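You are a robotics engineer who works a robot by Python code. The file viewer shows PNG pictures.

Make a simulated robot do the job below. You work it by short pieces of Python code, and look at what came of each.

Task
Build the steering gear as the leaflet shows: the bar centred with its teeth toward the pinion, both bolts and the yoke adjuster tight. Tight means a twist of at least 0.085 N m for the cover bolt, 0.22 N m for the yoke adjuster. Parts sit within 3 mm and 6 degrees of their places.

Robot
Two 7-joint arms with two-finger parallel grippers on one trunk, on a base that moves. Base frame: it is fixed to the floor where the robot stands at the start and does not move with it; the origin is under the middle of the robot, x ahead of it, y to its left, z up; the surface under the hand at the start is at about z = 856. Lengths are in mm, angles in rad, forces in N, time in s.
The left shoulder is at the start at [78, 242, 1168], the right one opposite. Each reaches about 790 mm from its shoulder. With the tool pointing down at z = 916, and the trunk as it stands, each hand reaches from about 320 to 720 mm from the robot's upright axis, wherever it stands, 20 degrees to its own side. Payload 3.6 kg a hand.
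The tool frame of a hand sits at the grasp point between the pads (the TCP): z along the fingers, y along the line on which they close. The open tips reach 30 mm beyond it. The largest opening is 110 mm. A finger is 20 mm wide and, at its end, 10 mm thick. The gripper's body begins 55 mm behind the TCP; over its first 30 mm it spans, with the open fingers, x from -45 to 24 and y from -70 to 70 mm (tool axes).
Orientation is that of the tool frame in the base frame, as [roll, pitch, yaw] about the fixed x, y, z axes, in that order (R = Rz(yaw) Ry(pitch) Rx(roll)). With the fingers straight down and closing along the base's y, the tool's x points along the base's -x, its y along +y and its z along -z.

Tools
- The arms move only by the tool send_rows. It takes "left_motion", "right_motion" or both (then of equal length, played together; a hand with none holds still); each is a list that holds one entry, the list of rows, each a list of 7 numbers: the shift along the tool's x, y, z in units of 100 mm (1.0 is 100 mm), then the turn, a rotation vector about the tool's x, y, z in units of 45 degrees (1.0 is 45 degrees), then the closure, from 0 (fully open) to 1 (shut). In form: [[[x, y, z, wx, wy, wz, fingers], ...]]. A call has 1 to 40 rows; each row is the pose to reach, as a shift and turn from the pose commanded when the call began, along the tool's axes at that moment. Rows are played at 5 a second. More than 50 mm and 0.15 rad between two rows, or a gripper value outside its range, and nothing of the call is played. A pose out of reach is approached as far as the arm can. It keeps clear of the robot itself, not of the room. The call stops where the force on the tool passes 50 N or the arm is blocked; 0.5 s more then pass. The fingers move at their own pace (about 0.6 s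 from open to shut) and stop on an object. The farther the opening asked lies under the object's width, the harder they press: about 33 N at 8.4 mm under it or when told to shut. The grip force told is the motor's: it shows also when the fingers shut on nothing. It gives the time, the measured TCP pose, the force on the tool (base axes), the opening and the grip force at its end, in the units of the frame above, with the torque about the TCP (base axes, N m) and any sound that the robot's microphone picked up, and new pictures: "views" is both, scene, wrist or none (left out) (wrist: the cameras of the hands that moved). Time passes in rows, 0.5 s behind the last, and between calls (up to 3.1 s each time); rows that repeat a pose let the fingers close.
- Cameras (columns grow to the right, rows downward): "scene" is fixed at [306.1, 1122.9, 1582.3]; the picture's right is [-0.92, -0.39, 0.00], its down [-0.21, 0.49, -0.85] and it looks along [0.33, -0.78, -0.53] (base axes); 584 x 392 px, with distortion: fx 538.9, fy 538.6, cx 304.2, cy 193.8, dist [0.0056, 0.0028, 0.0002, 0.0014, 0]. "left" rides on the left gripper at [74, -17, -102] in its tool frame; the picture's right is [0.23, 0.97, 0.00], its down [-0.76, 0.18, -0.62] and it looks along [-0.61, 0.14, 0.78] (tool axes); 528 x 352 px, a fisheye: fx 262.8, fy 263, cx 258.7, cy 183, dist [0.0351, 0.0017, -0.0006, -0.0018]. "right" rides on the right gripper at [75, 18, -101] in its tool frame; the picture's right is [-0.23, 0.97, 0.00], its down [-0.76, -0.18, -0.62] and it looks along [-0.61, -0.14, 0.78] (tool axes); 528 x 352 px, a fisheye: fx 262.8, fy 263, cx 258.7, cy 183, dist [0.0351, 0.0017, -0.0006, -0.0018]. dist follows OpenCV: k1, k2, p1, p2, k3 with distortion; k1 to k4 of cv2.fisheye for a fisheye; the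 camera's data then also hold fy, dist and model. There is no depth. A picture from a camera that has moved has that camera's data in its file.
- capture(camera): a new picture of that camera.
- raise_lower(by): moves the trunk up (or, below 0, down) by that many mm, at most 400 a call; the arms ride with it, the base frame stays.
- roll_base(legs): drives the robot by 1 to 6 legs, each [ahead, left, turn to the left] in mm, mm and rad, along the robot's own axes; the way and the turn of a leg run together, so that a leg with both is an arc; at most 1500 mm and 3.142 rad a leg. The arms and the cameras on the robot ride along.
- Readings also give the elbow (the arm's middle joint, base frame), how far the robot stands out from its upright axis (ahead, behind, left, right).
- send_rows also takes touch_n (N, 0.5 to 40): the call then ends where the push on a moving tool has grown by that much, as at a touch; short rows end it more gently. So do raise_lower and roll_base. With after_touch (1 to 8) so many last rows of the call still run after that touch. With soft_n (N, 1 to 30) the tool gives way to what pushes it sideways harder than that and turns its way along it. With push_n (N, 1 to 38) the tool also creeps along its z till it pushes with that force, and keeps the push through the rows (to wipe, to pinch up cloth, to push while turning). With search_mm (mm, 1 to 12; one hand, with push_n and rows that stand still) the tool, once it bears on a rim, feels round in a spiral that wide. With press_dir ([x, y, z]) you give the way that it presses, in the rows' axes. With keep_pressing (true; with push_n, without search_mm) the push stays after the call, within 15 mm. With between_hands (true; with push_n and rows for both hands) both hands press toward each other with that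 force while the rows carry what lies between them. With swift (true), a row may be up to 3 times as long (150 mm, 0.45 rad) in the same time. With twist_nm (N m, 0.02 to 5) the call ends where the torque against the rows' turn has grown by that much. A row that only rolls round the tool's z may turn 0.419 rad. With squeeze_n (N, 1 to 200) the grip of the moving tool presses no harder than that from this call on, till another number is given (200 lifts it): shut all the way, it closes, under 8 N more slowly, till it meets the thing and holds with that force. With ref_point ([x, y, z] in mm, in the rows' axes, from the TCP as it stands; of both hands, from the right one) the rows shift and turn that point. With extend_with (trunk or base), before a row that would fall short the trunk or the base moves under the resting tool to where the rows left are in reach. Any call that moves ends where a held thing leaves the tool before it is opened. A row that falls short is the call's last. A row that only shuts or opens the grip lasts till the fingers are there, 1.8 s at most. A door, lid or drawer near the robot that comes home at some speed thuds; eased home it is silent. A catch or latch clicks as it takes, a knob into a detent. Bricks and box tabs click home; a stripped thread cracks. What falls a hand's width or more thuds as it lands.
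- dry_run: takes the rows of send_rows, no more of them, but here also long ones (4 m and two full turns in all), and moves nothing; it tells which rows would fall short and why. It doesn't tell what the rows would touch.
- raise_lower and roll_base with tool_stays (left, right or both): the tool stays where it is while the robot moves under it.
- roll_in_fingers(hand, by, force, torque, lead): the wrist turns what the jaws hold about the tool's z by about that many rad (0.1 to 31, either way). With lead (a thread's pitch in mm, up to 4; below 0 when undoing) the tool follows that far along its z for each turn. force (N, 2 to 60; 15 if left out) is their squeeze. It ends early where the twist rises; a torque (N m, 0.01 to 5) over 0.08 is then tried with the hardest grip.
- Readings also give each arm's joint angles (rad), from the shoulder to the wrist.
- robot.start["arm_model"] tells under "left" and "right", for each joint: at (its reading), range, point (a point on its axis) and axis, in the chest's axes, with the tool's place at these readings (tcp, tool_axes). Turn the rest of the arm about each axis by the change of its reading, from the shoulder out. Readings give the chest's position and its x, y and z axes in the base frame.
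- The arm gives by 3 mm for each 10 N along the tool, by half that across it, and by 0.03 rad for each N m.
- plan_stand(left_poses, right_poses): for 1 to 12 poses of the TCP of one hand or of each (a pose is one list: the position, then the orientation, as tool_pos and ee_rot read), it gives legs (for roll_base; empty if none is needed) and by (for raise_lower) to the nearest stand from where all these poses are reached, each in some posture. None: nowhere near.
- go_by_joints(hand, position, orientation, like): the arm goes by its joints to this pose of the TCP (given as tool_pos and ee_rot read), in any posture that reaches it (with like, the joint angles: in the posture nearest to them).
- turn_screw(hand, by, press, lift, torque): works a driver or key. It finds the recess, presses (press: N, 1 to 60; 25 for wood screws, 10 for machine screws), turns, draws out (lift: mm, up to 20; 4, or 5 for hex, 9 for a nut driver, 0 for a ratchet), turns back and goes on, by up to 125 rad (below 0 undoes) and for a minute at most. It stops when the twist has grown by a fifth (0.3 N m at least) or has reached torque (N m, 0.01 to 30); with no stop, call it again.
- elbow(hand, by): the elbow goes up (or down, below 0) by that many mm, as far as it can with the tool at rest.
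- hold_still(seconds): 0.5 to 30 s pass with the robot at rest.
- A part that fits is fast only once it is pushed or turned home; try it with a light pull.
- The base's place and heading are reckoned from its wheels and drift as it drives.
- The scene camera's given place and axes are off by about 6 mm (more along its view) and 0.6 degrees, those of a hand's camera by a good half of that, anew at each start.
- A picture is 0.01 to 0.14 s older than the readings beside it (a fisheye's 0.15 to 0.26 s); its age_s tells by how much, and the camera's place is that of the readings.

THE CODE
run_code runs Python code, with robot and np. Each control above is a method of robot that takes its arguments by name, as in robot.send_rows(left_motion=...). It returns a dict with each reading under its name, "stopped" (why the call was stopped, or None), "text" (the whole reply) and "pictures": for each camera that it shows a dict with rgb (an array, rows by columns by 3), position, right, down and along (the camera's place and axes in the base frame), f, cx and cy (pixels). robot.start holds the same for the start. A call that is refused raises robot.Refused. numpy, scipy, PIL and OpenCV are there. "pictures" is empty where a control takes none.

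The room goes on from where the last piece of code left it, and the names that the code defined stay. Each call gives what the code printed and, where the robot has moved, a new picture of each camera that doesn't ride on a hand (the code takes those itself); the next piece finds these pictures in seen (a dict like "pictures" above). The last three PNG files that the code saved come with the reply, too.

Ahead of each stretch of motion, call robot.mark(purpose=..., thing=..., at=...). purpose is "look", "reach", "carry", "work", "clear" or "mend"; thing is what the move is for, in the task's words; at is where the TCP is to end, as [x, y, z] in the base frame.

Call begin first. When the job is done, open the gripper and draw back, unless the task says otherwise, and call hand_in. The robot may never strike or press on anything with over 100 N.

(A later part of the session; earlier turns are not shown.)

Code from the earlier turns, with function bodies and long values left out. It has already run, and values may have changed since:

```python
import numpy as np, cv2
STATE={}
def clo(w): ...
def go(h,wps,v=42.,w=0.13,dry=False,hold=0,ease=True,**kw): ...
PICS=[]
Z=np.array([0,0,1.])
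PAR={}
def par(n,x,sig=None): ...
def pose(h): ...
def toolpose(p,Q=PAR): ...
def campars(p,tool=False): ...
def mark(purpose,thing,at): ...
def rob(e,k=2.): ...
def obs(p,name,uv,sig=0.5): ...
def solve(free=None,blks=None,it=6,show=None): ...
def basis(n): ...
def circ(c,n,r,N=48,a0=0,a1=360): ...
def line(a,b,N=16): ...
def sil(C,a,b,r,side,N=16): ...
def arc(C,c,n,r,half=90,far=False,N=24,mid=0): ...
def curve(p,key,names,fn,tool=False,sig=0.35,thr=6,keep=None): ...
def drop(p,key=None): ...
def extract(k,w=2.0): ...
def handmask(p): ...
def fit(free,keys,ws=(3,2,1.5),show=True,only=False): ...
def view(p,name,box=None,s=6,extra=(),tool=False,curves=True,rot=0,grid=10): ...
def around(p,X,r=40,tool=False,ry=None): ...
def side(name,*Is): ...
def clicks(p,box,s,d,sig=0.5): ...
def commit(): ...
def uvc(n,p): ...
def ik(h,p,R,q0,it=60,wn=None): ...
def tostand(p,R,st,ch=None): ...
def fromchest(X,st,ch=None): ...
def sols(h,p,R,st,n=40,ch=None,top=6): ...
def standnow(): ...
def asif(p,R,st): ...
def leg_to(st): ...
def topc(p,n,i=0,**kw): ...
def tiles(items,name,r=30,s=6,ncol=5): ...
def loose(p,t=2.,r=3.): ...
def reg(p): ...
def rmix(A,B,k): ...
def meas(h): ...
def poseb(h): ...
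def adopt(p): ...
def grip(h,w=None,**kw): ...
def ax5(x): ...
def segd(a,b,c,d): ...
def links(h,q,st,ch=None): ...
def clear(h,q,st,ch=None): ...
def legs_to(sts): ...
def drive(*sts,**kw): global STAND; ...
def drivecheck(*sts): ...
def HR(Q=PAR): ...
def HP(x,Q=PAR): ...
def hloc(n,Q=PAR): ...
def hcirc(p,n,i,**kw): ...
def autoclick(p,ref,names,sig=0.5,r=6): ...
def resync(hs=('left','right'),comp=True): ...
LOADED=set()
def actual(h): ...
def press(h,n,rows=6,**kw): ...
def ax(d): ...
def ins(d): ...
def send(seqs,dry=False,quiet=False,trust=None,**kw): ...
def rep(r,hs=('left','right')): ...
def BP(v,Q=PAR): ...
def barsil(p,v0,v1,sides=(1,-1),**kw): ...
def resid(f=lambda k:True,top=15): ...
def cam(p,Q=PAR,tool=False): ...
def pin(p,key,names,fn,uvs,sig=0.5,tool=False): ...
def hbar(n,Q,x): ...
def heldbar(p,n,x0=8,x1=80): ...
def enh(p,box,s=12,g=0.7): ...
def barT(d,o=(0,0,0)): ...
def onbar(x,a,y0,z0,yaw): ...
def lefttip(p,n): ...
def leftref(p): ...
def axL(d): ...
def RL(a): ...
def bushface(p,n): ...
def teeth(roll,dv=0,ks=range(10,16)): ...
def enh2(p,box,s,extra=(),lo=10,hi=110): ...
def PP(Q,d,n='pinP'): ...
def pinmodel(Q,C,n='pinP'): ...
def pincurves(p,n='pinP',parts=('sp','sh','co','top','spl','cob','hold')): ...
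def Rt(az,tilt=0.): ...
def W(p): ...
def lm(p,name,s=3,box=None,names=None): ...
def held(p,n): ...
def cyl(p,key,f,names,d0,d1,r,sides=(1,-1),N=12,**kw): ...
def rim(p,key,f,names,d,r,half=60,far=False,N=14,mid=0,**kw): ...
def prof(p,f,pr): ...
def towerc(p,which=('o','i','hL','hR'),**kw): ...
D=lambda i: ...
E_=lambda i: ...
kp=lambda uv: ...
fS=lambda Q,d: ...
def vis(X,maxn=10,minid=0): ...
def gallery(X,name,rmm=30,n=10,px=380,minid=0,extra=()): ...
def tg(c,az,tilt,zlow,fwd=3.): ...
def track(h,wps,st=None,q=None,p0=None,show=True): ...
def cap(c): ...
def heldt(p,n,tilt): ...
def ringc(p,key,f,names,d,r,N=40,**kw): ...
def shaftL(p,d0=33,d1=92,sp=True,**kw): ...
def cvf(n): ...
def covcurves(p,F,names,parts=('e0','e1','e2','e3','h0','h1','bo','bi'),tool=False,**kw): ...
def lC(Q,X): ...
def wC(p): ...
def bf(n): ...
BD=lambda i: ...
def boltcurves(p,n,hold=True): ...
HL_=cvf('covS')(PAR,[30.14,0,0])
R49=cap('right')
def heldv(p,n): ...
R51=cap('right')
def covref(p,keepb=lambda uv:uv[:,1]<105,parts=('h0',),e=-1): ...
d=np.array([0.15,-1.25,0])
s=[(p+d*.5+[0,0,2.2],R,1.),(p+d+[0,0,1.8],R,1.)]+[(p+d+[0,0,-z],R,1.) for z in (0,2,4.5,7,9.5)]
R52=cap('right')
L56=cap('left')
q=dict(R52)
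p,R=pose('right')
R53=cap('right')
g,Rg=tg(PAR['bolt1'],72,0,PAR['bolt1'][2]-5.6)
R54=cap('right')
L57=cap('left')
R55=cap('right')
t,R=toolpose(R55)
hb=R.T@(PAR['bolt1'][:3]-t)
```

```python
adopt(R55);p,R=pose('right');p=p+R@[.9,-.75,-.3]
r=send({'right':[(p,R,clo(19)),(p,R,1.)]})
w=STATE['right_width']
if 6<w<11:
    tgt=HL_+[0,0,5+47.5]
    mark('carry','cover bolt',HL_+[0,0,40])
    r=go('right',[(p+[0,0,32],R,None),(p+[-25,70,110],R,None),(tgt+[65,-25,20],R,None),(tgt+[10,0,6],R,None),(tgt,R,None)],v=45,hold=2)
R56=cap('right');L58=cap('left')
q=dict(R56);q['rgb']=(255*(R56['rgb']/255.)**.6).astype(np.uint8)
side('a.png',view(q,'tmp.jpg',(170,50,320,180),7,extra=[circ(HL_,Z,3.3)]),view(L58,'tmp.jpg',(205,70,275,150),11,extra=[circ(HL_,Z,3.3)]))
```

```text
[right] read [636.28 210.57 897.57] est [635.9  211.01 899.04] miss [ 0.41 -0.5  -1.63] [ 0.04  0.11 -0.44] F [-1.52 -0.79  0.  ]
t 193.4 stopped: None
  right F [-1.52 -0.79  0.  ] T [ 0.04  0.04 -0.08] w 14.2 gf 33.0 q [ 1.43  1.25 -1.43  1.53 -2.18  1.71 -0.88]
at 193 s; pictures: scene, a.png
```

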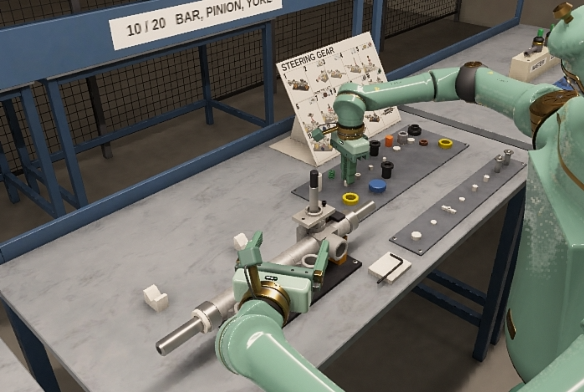

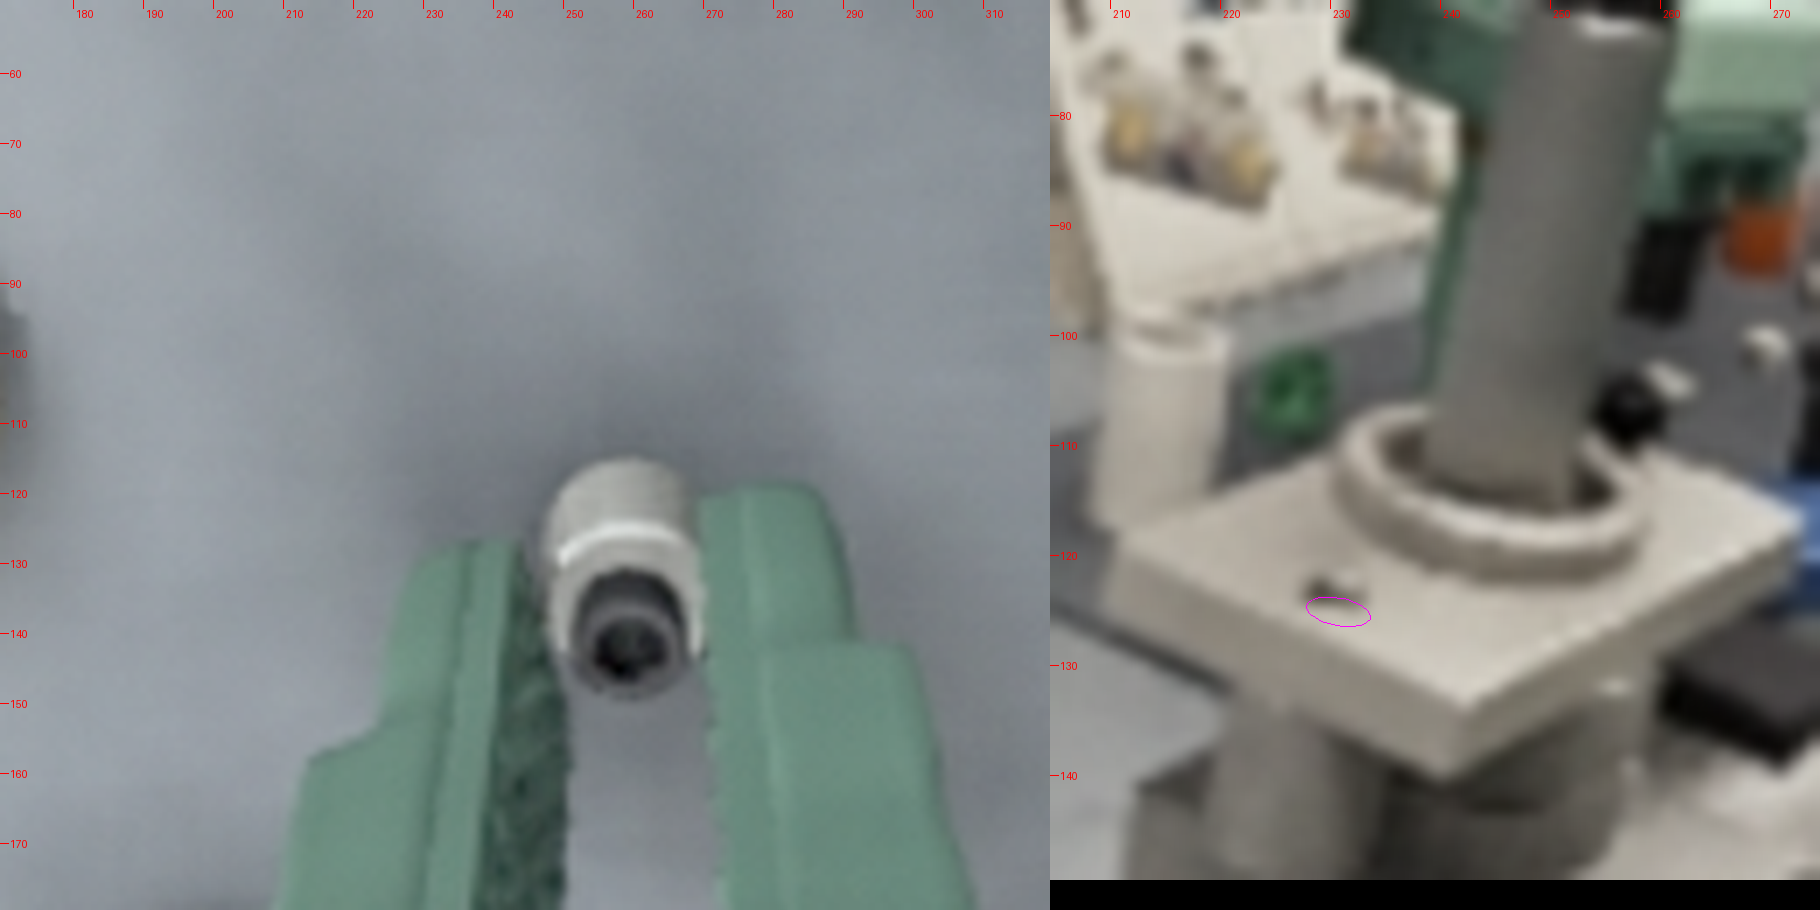

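```python
p,R=pose('right');p=p+[0,0,2.6]
mark('mend','cover bolt',p)
r=send({'right':[(p-[0,0,2.6],R,clo(19)),(p,R,clo(19)),(p,R,clo(19)),(p,R,1.)]})
w=STATE['right_width']
R56=cap('right')
if 6<w<11:
    tgt=HL_+[0,0,6+48]
    mark('carry','cover bolt',HL_+[0,0,40])
    r=go('right',[(p+[0,0,32],R,None),(p+[-25,70,110],R,None),(tgt+[65,-25,20],R,None),(tgt+[10,0,6],R,None),(tgt,R,None)],v=45,hold=2)
R57=cap('right');L58=cap('left')
q=dict(R57);q['rgb']=(255*(R57['rgb']/255.)**.6).astype(np.uint8)
side('a.png',view(q,'tmp.jpg',(170,50,320,180),7,extra=[circ(HL_,Z,3.3)]),view(L58,'tmp.jpg',(205,70,275,150),11,extra=[circ(HL_,Z,3.3)]))
```

```text
[right] read [635.87 211.05 902.07] est [635.9  211.01 901.68] miss [-0.03  0.04  0.43] [ 0.03  0.09 -0.36] F [ 0.02 -0.28  0.45]
t 194.9 stopped: None
  right F [-0.01 -0.54  1.2 ] T [-0.01  0.02 -0.02] w 8.7 gf 32.8 q [ 1.44  1.25 -1.43  1.53 -2.19  1.72 -0.88]
  [right] read [ 469.52  553.55 1050.64] est [ 470.13  553.72 1052.41] miss [-0.88 -0.24 -2.53] [ 0.03  0.09 -0.36] F [-0.42  0.02  0.29]
t 198.0 stopped: None
  right F [ 0.   -0.85  0.3 ] T [-0.02 -0.04 -0.02] w 8.7 gf 33.1 q [ 1.76  0.39 -1.36  1.44 -2.38  2.25 -0.39]
at 198 s; pictures: scene, a.png
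```

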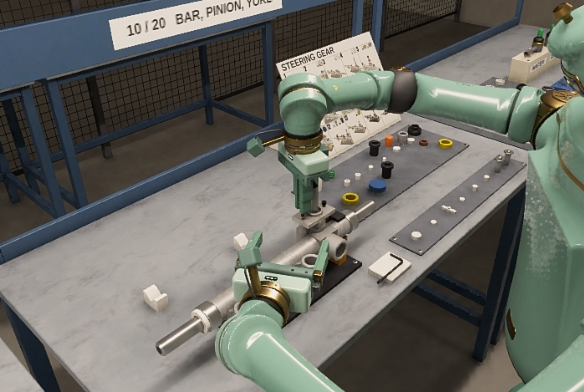

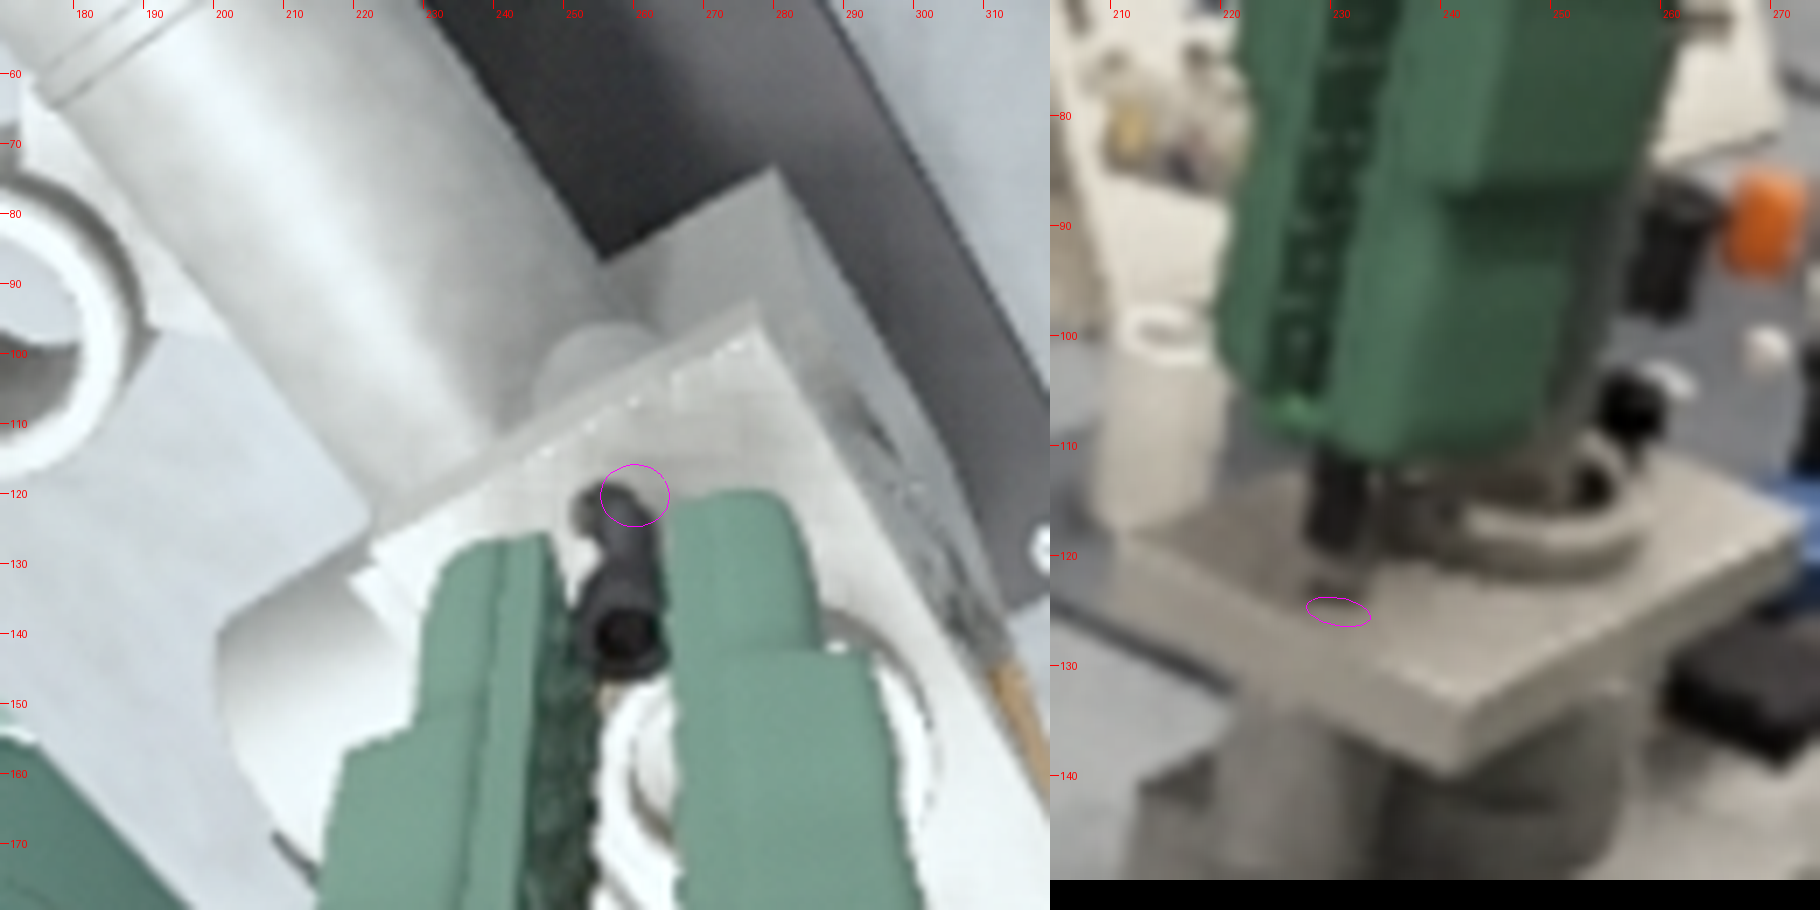

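```python
def leftreg(p,t=.4,r=1.5):
    loose(p,t,r);topc(p,'eye1',0);topc(p,'eye1',1);topc(p,'blue',0,keep=lambda uv:uv[:,1]<116) if 0 else None
    for s in (1,-1): curve(p,'tube%d'%s,['H','rtube'],lambda Q,C,s=s:sil(C,HP([0,45,0],Q),HP([0,120,0],Q),Q['rtube'][0],s,16))
par('covS2',PAR['covS']+[0,0,1.5,0],[1.5,1.5,1.5,25]);par('covT',[8.2],[1]);F2=cvf('covS2');nC=['covS2','covD','covT']
def covL(p,edges=('e0','e2','b0','b2','h0')):
    if 'e0' in edges: curve(p,'c2_e0',nC,lambda Q,C:F2(Q,line([Q['covD'][0],-19,0],[Q['covD'][0],19,0],16)),thr=4)
    if 'b0' in edges: curve(p,'c2_b0',nC,lambda Q,C:F2(Q,line([Q['covD'][0],-19,-Q['covT'][0]],[Q['covD'][0],19,-Q['covT'][0]],16)),thr=4)
    if 'e2' in edges: curve(p,'c2_e2',nC,lambda Q,C:F2(Q,line([36,Q['covD'][1],0],[-36,Q['covD'][1],0],16)),thr=4)
    if 'b2' in edges: curve(p,'c2_b2',nC,lambda Q,C:F2(Q,line([36,Q['covD'][1],-Q['covT'][0]],[-36,Q['covD'][1],-Q['covT'][0]],16)),thr=4)
    if 'h0' in edges: curve(p,'c2_h0',nC,lambda Q,C:F2(Q,circ([Q['covD'][2],0,0],Z,3.2,16)))
leftreg(L57);covL(L57);leftreg(L58);covL(L58,('e2','b2','b0'))
loose(R57,2,1.5);topc(R57,'eye1',0);topc(R57,'eye1',1)
for s in (1,-1): curve(R57,'tube%d'%s,['H','rtube'],lambda Q,C,s=s:sil(C,HP([0,45,0],Q),HP([0,90,0],Q),Q['rtube'][0],s,16))
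PAR['e%d'%R57['id']][:3]=[3,1,0]
fit(['e%d'%R57['id']],lambda k:k[0]==R57['id'],ws=(3,2,1.5))
curve(R57,'c2_e3',nC,lambda Q,C:F2(Q,line([36,-Q['covD'][1],0],[-20,-Q['covD'][1],0],16)),thr=4)
curve(R57,'c2_e0',nC,lambda Q,C:F2(Q,line([Q['covD'][0],-19,0],[Q['covD'][0],19,0],16)),thr=4)
curve(R57,'c2_h0',nC,lambda Q,C:F2(Q,circ([Q['covD'][2],0,0],Z,3.2,24)),keep=lambda uv:(uv[:,0]<256)|((uv[:,1]<121)&(uv[:,0]<259)))
ids=(L57['id'],L58['id'],R57['id'])
fit(['covS2','covT']+['e%d'%i for i in ids],lambda k:k[0] in ids,ws=(2,1.5,1))
for i in ids: print(PAR['e%d'%i])
print(F2(PAR,[[30.14,0,0],[-30.14,0,0]]),PAR['holeL'],PAR['holeR'])
par('hb2_',[.3,0,25.5,0,0],[.7,.3,1,25,10]);f2,n2,l2=heldv(R57,'hb2_');pb=[(0,6,5),(6,22,2.8)]
q=dict(R57);q['rgb']=(255*(R57['rgb']/255.)**.7).astype(np.uint8)
side('a.png',view(q,'tmp.jpg',(215,85,305,160),11,extra=prof(R57,f2,pb)),view(L58,'tmp.jpg',(205,85,275,145),12,extra=prof(L58,f2,pb)))
view(L57,'b.png',(200,90,290,215),8)
```

```text
cost 38 n 112 last step 0.01
cost 106 n 466 last step 0.02
  covS2 [ 469.92  524.76 1001.55 1573.58] +- [0.14 0.2  0.2  3.08]
  covT [8.22] +- [0.18]
[-0.18 -0.29  0.06 -0.07 -0.38 -1.16]
[-0.18 -0.11  0.07  0.18 -0.69 -1.06]
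[ 2.35  0.14 -0.48 -0.23  0.54  0.83]
[[ 469.83  554.9  1001.55]
 [ 470.    494.62 1001.55]] [470.3  553.96 991.77] [471.05 493.66 991.78]
at 198 s; pictures: a.png, b.png
```

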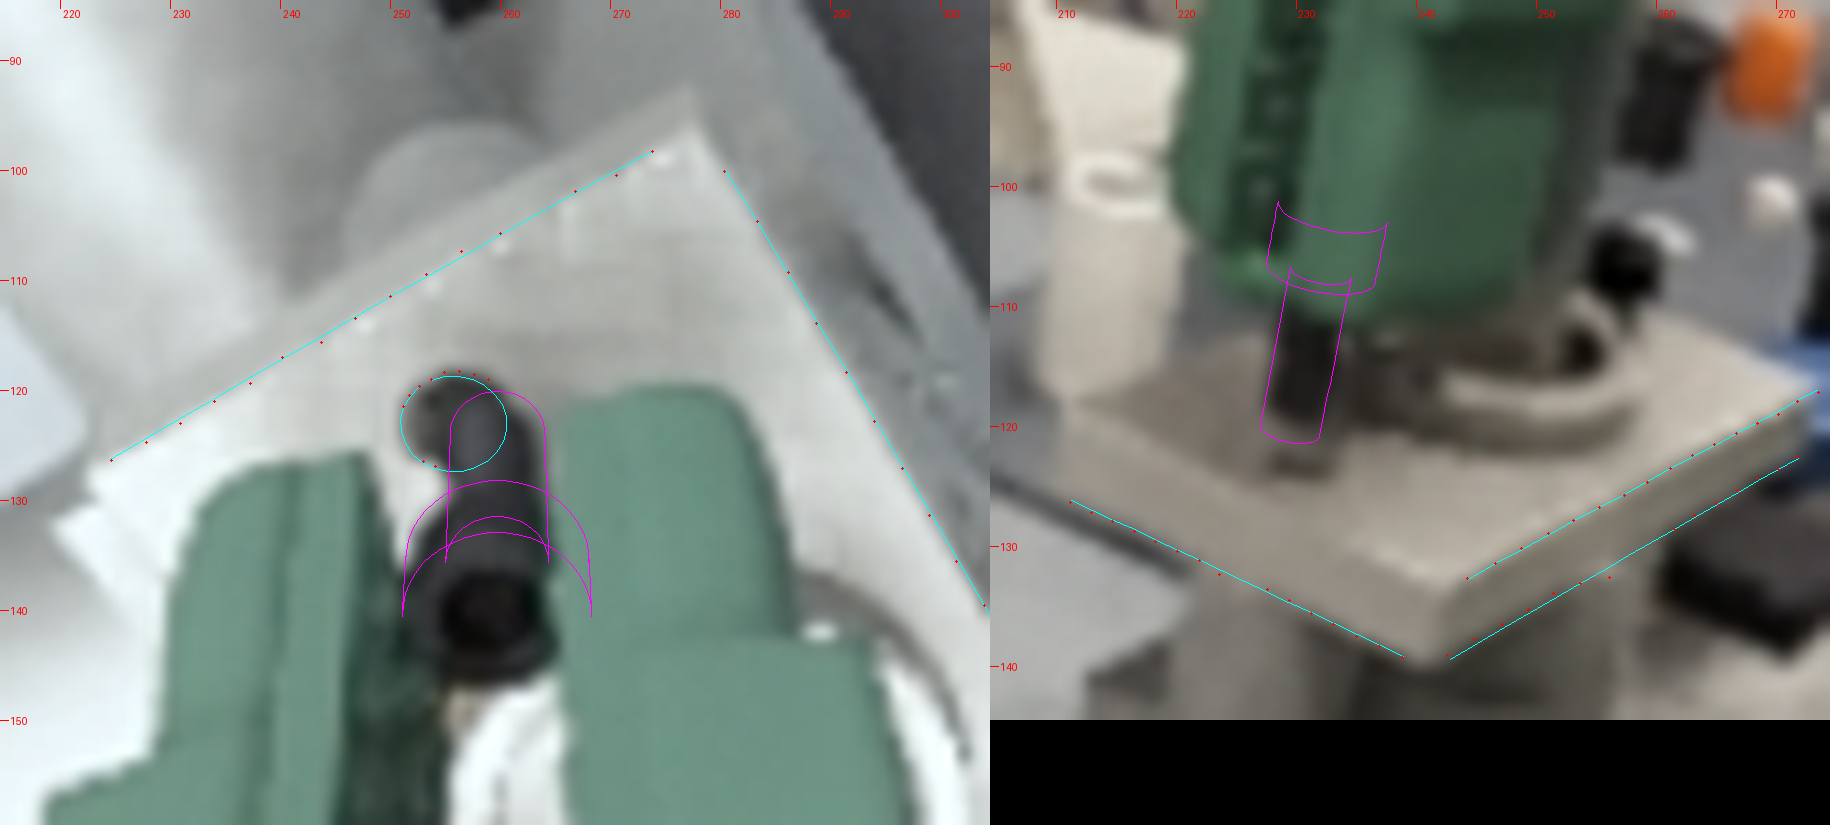

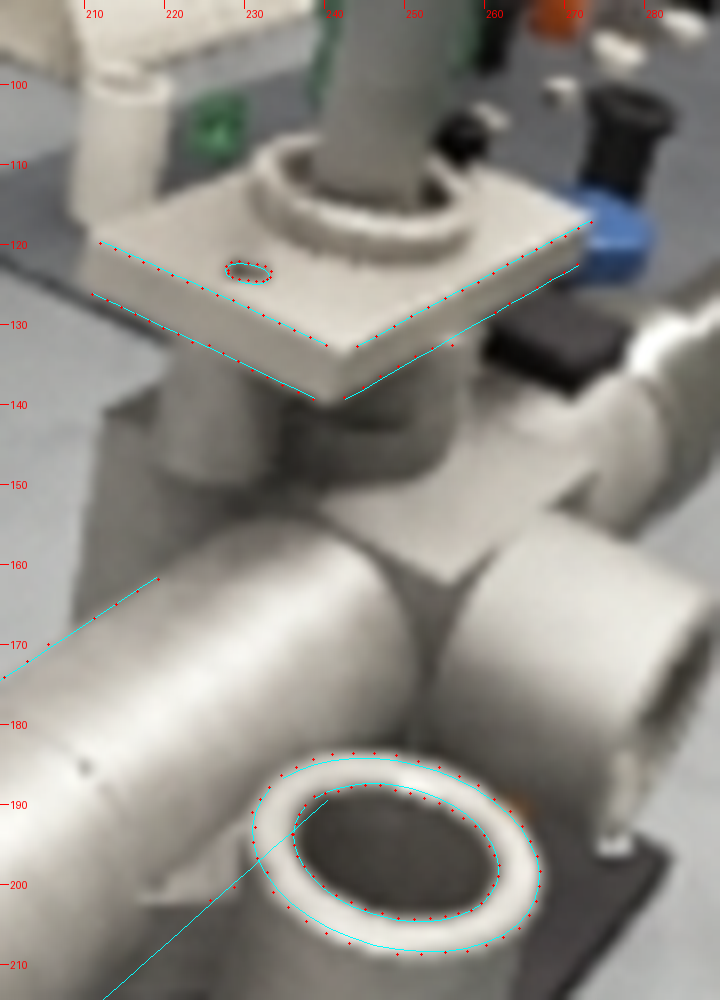

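```python
LOADED.discard('right')
for p_ in (R52,R53):
    loose(p_,1.5,1.2)
clicks(R52,(200,80),10,dict(csR=(940,457)),.5)
autoclick(R52,R51,['psFR']);autoclick(R53,R52,['psFR','csR']);commit()
for p_ in (R49,R51,R52,R53):
    drop(p_);solve(['e%d'%p_['id']])
    curve(p_,'c2_e3',nC,lambda Q,C:F2(Q,line([36,-Q['covD'][1],0],[-36,-Q['covD'][1],0],16)),thr=4)
    curve(p_,'c2_e0',nC,lambda Q,C:F2(Q,line([Q['covD'][0],-19,0],[Q['covD'][0],19,0],16)),thr=4)
    curve(p_,'c2_h0',nC,lambda Q,C:F2(Q,circ([Q['covD'][2],0,0],Z,3.4,24)))
    topc(p_,'eye1',0);topc(p_,'eye1',1)
    for s in (1,-1): curve(p_,'tube%d'%s,['H','rtube'],lambda Q,C,s=s:sil(C,HP([0,45,0],Q),HP([0,90,0],Q),Q['rtube'][0],s,16))
ids=(L57['id'],L58['id'],R57['id'],R52['id'],R53['id'],R51['id'],R49['id'])
fit(['covS2','covT']+['e%d'%i for i in ids],lambda k:k[0] in ids,ws=(3,2,1.5,1))
for i in ids: print(PAR['e%d'%i],toolpose(PICS[i])[0])
print(F2(PAR,[[30.14,0,0],[-30.14,0,0]]),PAR['holeL'],PAR['holeR'])
par('bR',[*F2(PAR,[-30.14,0,0])[:2],1013],[1,1,4])
side('a.png',view(R53,'tmp.jpg',(100,20,320,180),5,extra=prof(R53,bf('bR'),pb)),view(L57,'tmp.jpg',(245,95,270,120),30,extra=prof(L57,bf('bR'),pb)))
```

```text
psFR [0.42 1.45]; psFR [ 0.66 -0.6 ]; csR [ 1.37 -1.25]; cost 354 n 1115 last step 0.03
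  covS2 [ 470.54  523.58 1000.49 1586.81] +- [0.07 0.07 0.15 1.29]
  covT [8.09] +- [0.19]
[-0.12 -0.31 -0.09  0.35 -0.15 -1.  ] [ 368.58  697.69 1058.79]
[-0.16 -0.17 -0.03  0.4  -0.55 -1.01] [ 368.55  697.83 1058.85]
[ 3.04 -0.07  0.9   1.21  1.18  1.05] [ 473.18  553.65 1053.31]
[-0.7   2.03  0.5  -0.59 -1.3  -0.3 ] [ 471.23  494.5  1040.07]
[-0.38  1.06  0.46  2.58  2.37 -0.42] [ 471.3   493.64 1040.78]
[-0.83  1.96  0.07 -1.04 -1.18 -0.09] [ 470.96  495.68 1047.21]
[ 1.93 -0.76 -0.25 -3.56 -1.42  0.47] [ 473.18  493.19 1049.31]
[[ 470.06  553.72 1000.49]
 [ 471.02  493.45 1000.49]] [470.3  553.96 991.77] [471.05 493.66 991.78]
at 198 s; pictures: a.png
```

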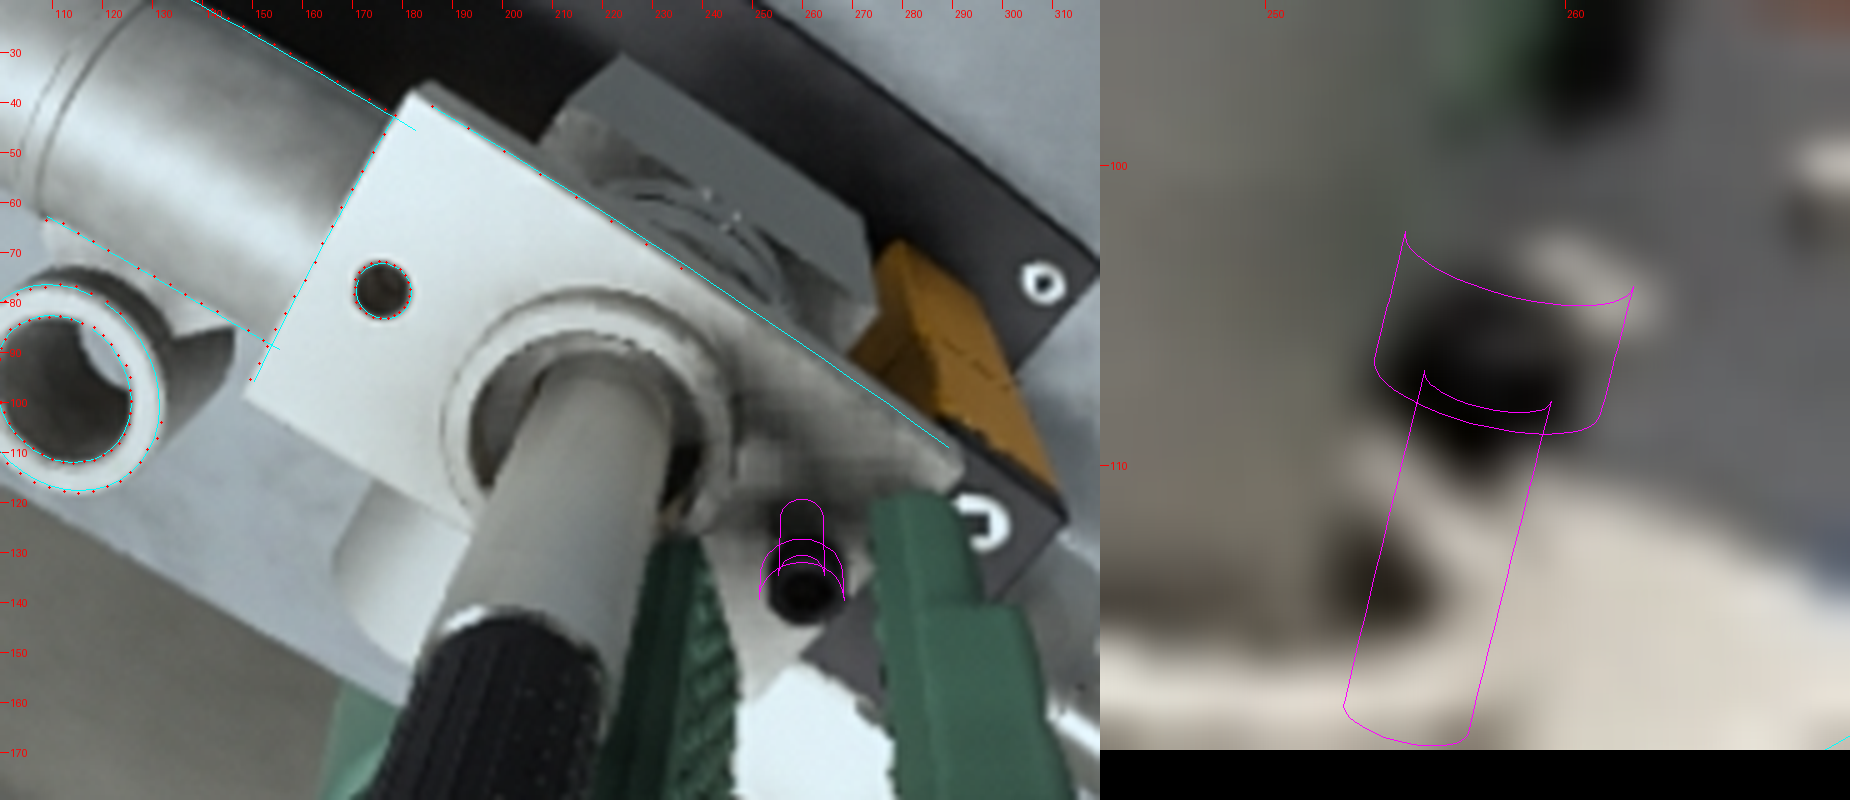

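```python
HL_=F2(PAR,[30.14,0,0]);HR_=F2(PAR,[-30.14,0,0])
curve(R57,'hbt',['hb2_'],lambda Q,C:arc(C,l2(Q,.4),Z,4.9,50,far=True,N=10),tool=True)
cyl(L58,'hbs',f2,n2,13,19,2.7,N=6)
fit(['hb2_'],lambda k:k[0] in (R57['id'],L58['id']),ws=(1.5,1))
tip=f2(PAR,21.5);print(tip,HL_)
adopt(R57);p,R=pose('right');d=(HL_-tip)*[1,1,0];print(d)
r=go('right',[(p+d+[0,0,-3],R,None)],v=3,ease=False,hold=1)
R58=cap('right');L59=cap('left');loose(R58,1.2,1);leftreg(L59)
def covR(p):
    topc(p,'eye1',0);topc(p,'eye1',1)
    for s in (1,-1): curve(p,'tube%d'%s,['H','rtube'],lambda Q,C,s=s:sil(C,HP([0,45,0],Q),HP([0,90,0],Q),Q['rtube'][0],s,16))
    curve(p,'c2_e3',nC,lambda Q,C:F2(Q,line([36,-Q['covD'][1],0],[-20,-Q['covD'][1],0],16)),thr=4)
    curve(p,'c2_e0',nC,lambda Q,C:F2(Q,line([Q['covD'][0],-19,0],[Q['covD'][0],19,0],16)),thr=4)
covR(R58);f2,n2,l2=heldv(R58,'hb2_');covL(L59,('e2','b2','b0'))
fit(['e%d'%R58['id'],'e%d'%L59['id']],lambda k:k[0] in (R58['id'],L59['id']),ws=(2.5,1.5,1))
print(PAR['e%d'%R58['id']],f2(PAR,21.5),HL_)
q=dict(R58);q['rgb']=(255*(R58['rgb']/255.)**.7).astype(np.uint8);pb=[(0,6,5),(6,21.5,2.7)]
side('a.png',view(q,'tmp.jpg',(235,105,285,155),16,extra=prof(R58,f2,pb)+[circ(HL_,Z,3.3)]),view(L59,'tmp.jpg',(215,100,245,130),26,extra=prof(L59,f2,pb)+[circ(HL_,Z,3.3)]))
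```

```text
cost 2 n 22 last step 0.02
  hb2_ [  0.24  -0.29  25.55 -11.13  -1.75] +- [ 0.33  0.21  0.55 20.3   9.79]
[ 472.76  553.83 1006.26] [ 470.06  553.72 1000.49]
[-2.7  -0.11 -0.  ]
  [right] read [ 469.62  554.66 1048.84] est [ 470.39  553.65 1050.16] miss [-0.84  1.14 -1.47] [-0.11 -0.01 -0.2 ] F [0.4  0.36 0.2 ]
t 198.7 stopped: None
  right F [0.4  0.36 0.2 ] T [-0.02  0.    0.01] w 8.7 gf 33.0 q [ 1.75  0.39 -1.36  1.45 -2.38  2.24 -0.38]
cost 95 n 273 last step 0.01
[ 0.54 -0.19  1.38  0.52  0.68  0.49] [ 470.48  553.65 1004.5 ] [ 470.06  553.72 1000.49]
at 199 s; pictures: scene, a.png
```

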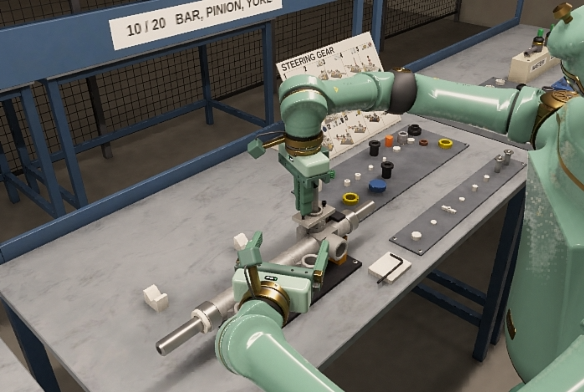

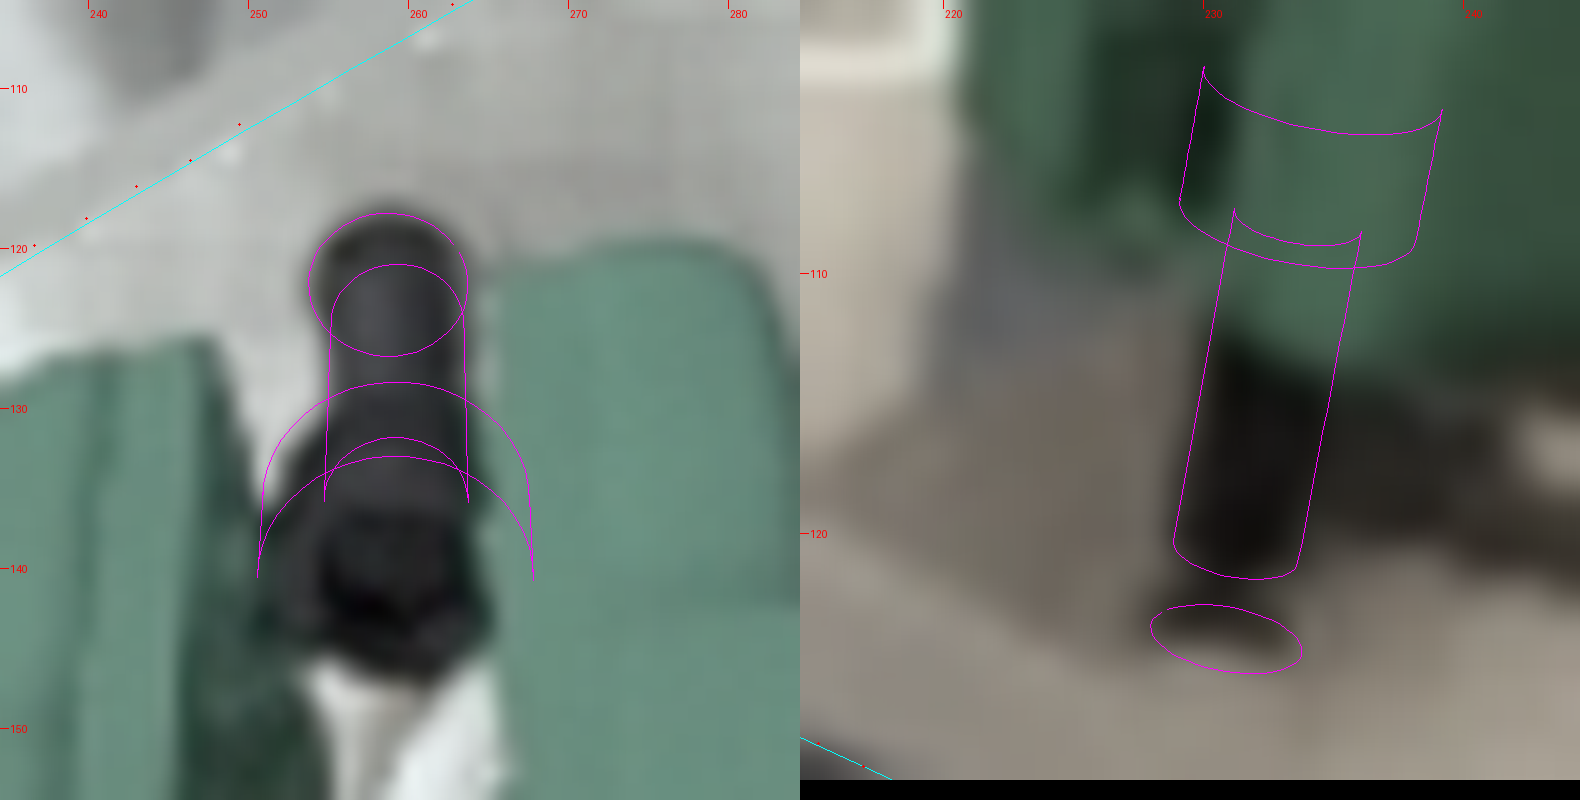

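```python
adopt(R58);p,R=pose('right');d=np.array([-.35,0.1,0])
r=send({'right':[(p+d+[0,0,-z],R,1.) for z in (1.5,3.5,5.5,8,10.5,12.5,14)]},touch_n=4)
print(p[2]-actual('right')[0][2])
R59=cap('right');L60=cap('left')
q=dict(R59);q['rgb']=(255*(R59['rgb']/255.)**.7).astype(np.uint8)
side('a.png',view(q,'tmp.jpg',(215,85,305,160),11),view(L60,'tmp.jpg',(205,85,275,145),12))
```

```text
[right] read [ 468.07  553.96 1038.34] est [ 470.58  553.56 1038.34] miss [-2.5   0.44  0.79] [-0.14 -0.1  -0.07] F [ 0.68 -0.38  2.  ]
t 200.8 stopped: stopped in row 7 (right hand): the force on the tool changed by as much as was asked; the commanded pose now lies on the row's line, as far along as the tool got
  right F [ 0.68 -0.38  2.  ] T [-0.05 -0.01 -0.04] w 8.7 gf 32.9 q [ 1.73  0.39 -1.36  1.46 -2.39  2.22 -0.36]
13.206220768151297
at 201 s; pictures: scene, a.png
```

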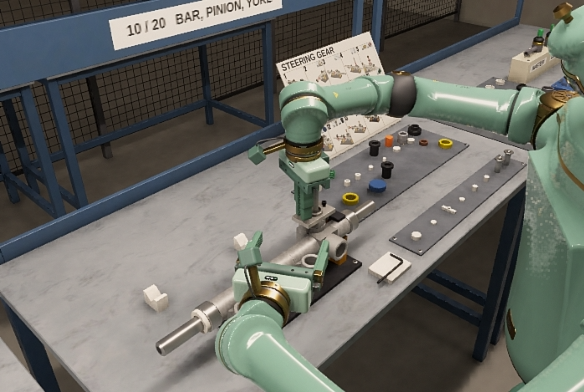

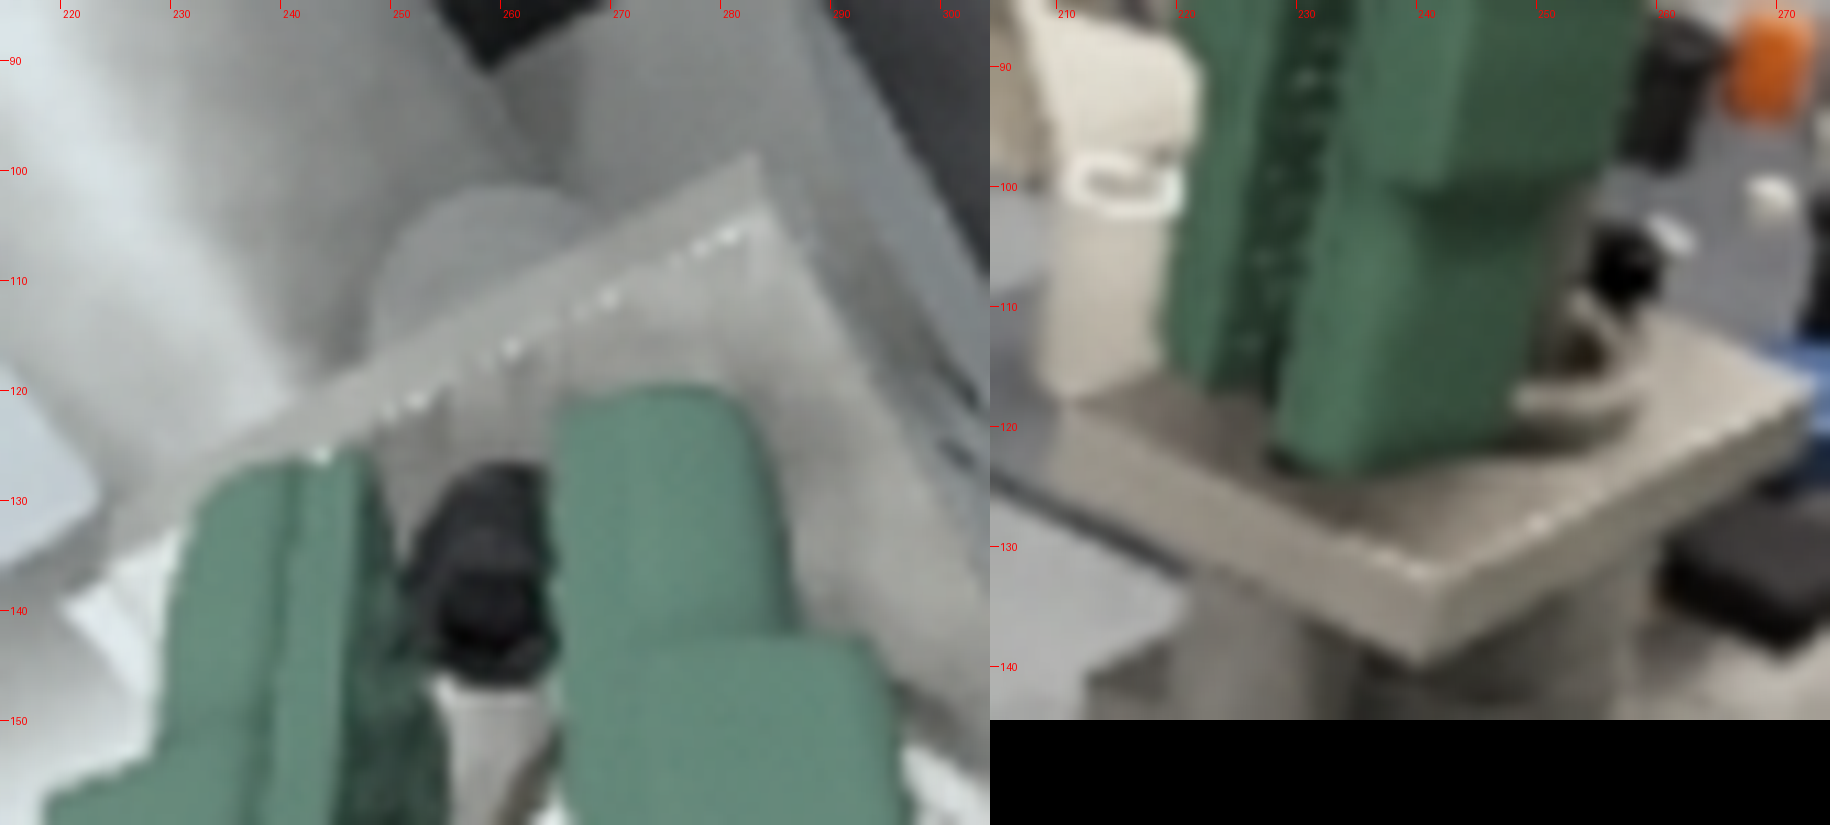

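```python
p,R=pose('right')
gs,Rs=tg(PAR['sealT'],40,30,860.0,fwd=2)
wp=[(p+[0,3,22],R,None),(p+[55,-5,25],R,None),(np.array([570,330,1030.]),rmix(R,Rs,.4),clo(36)),(gs+[-8,50,90],Rs,clo(44)),(gs+[0,0,35],Rs,clo(44))]
track('right',wp)
mark('clear','cover bolt',p+[0,0,20])
r=send({'right':[(p+[0,0,.5],R,clo(17)),(p+[0,0,.8],R,clo(17))]},quiet=True)
mark('reach','seal',gs)
r=go('right',wp,v=47,hold=1)
R60=cap('right');L61=cap('left')
loose(R60,1.5,1.5)
side('a.png',lm(R60,'tmp.jpg',4.5,(110,0,400,210)),view(L61,'tmp.jpg',(205,85,285,145),7))
```

```text
[ 471.  557. 1060.] margin (np.float64(0.49), 5, np.float64(0.0)) q [ 1.78  0.38 -1.36  1.42 -2.37  2.25 -0.4 ] elbow [ 468.  274. 1185.] (18, 'palm', 'pinion')
[ 526.  549. 1063.] margin (np.float64(0.5), 5, np.float64(0.0)) q [ 1.81  0.39 -1.41  1.24 -2.35  2.22 -0.57] elbow [ 468.  271. 1194.] (22, 'palm', 'pinion')
[ 570.  330. 1030.] margin (np.float64(0.49), 5, np.float64(0.0)) q [ 1.54  1.16 -1.17  1.9  -2.32  1.98 -0.36] elbow [ 451.   34. 1148.] (6, 'palm', 'pinion')
[605. -83. 981.] margin (np.float64(0.5), 4, np.float64(0.0)) q [ 1.49  2.04 -1.55  1.49 -1.38  1.16 -1.11] elbow [ 248. -129. 1195.] (123, 'palm', 'bar')
[ 613. -133.  926.] margin (np.float64(0.55), 2, np.float64(0.0)) q [ 1.59  1.95 -1.79  1.21 -1.22  1.12 -1.38] elbow [ 272. -123. 1172.] (102, 'palm', 'bench')
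  [right] read [ 613.28 -133.18  927.88] est [ 613.41 -132.89  926.36] miss [-0.18 -0.41  2.17] [-0.51 -0.14  0.02] F [ 1.05 -0.24 -0.7 ]
t 206.0 stopped: None
  right F [ 1.05 -0.24 -0.7 ] T [ 0.    0.   -0.01] w 43.6 gf 0.1 q [ 1.57  1.96 -1.76  1.23 -1.23  1.12 -1.37]
at 206 s; pictures: scene, a.png
```

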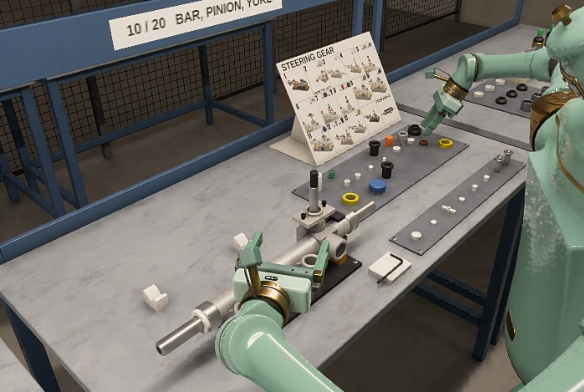

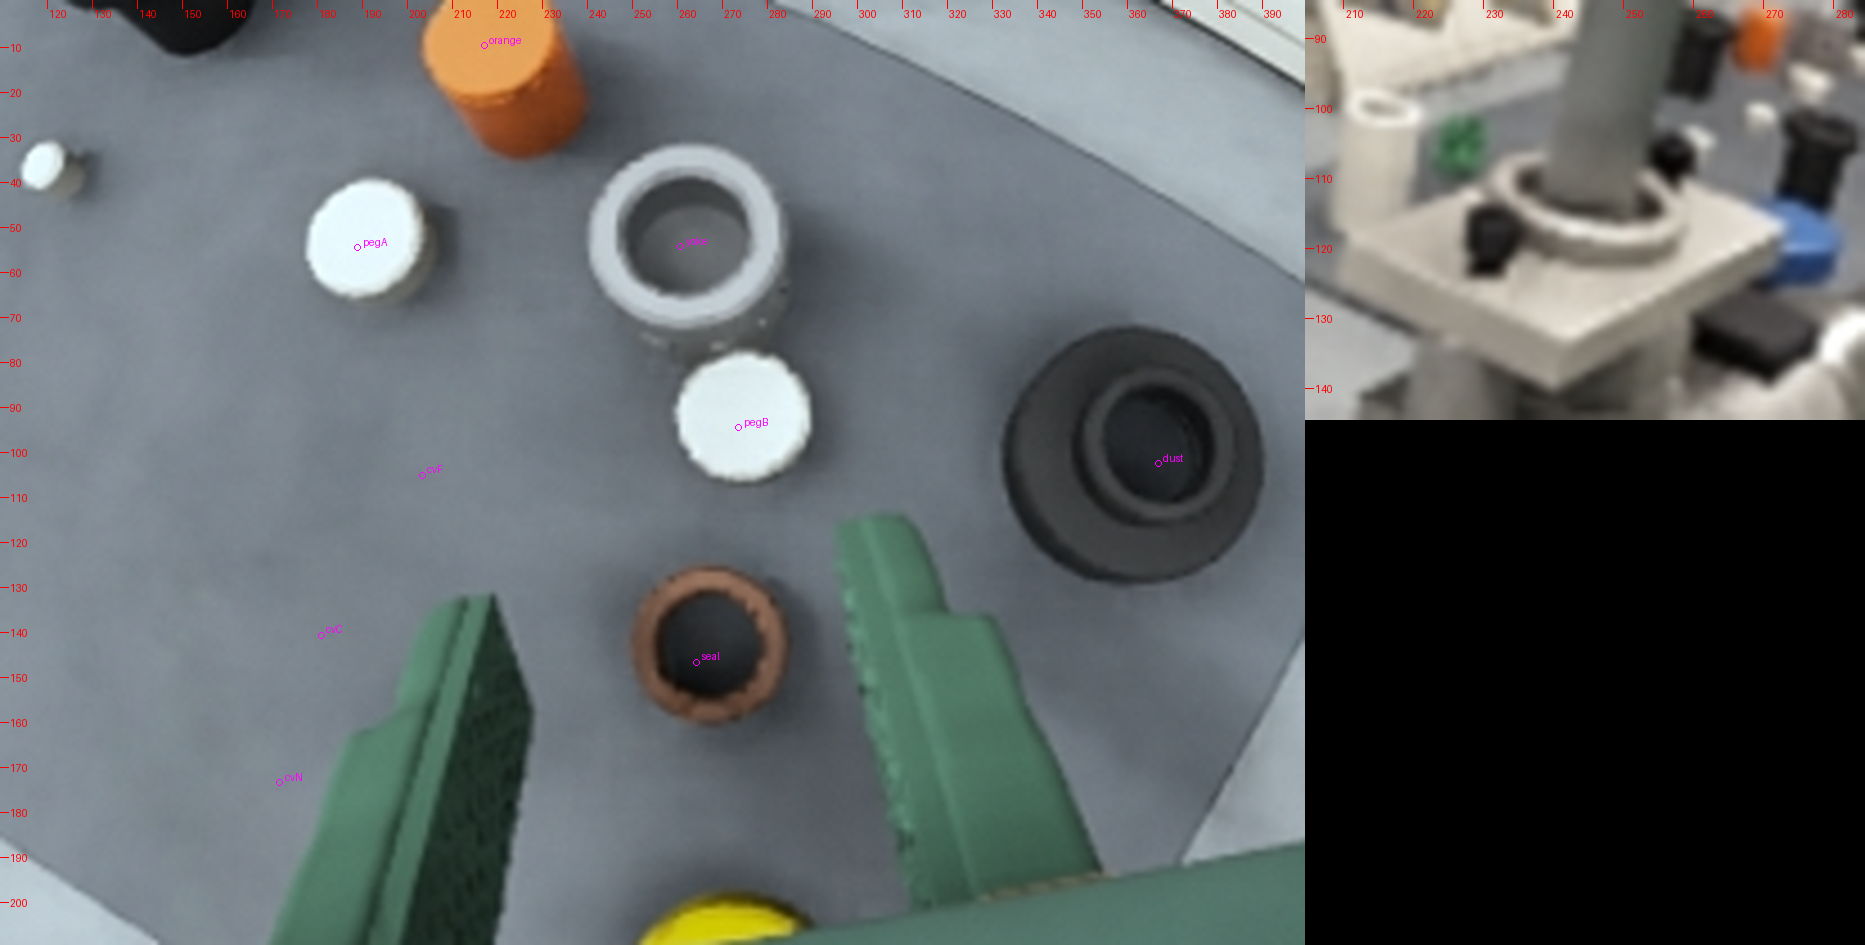

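```python
for n,i in(('pegA',0),('pegB',0),('yoke',0),('yoke',1),('sealT',0),('sealT',1)): topc(R60,n,i)
fit(['e%d'%R60['id']],lambda k:k[0]==R60['id'],ws=(3,2,1));print(PAR['e%d'%R60['id']])
adopt(R60)
r=go('right',[(gs,Rs,clo(37))],v=18)
R61=cap('right');loose(R61,.7,1)
for n,i in(('pegA',0),('pegB',0),('yoke',0),('yoke',1),('sealT',0),('sealT',1)): topc(R61,n,i)
fit(['e%d'%R61['id']],lambda k:k[0]==R61['id'],ws=(2,1.5,1.));print(PAR['e%d'%R61['id']]);t,R=toolpose(R61);hs=R.T@(PAR['sealT']-t);print('in tool',hs,'corner',t+R@[-9.8,0,29.8])
view(R61,'a.png',(170,40,440,200),6)
gallery(PAR['dust']-[0,0,10],'b.png',rmm=32,n=10)
```

```text
cost 68 n 225 last step 0.01
[-2.17 -0.84  1.59 -0.15 -0.6   2.73]
  (resynced)
  [right] read [ 617.36 -132.28  889.08] est [ 617.36 -132.28  889.08] miss [ 3.91  0.42 -1.63] [ 0.33 -0.05  0.08] F [ 0.34  0.23 -0.3 ]
t 207.3 stopped: None
  right F [ 0.34  0.23 -0.3 ] T [ 0.    0.02 -0.01] w 37.8 gf 0.0 q [ 1.7   1.9  -1.96  1.16 -1.14  1.05 -1.43]
cost 28 n 54 last step 0.02
[ 0.29 -0.09  0.79 -0.03 -0.01  0.03]
in tool [-8.78 -2.29 24.9 ] corner [ 622.58 -128.07  859.19]
at 207 s; pictures: scene, a.png, b.png
```

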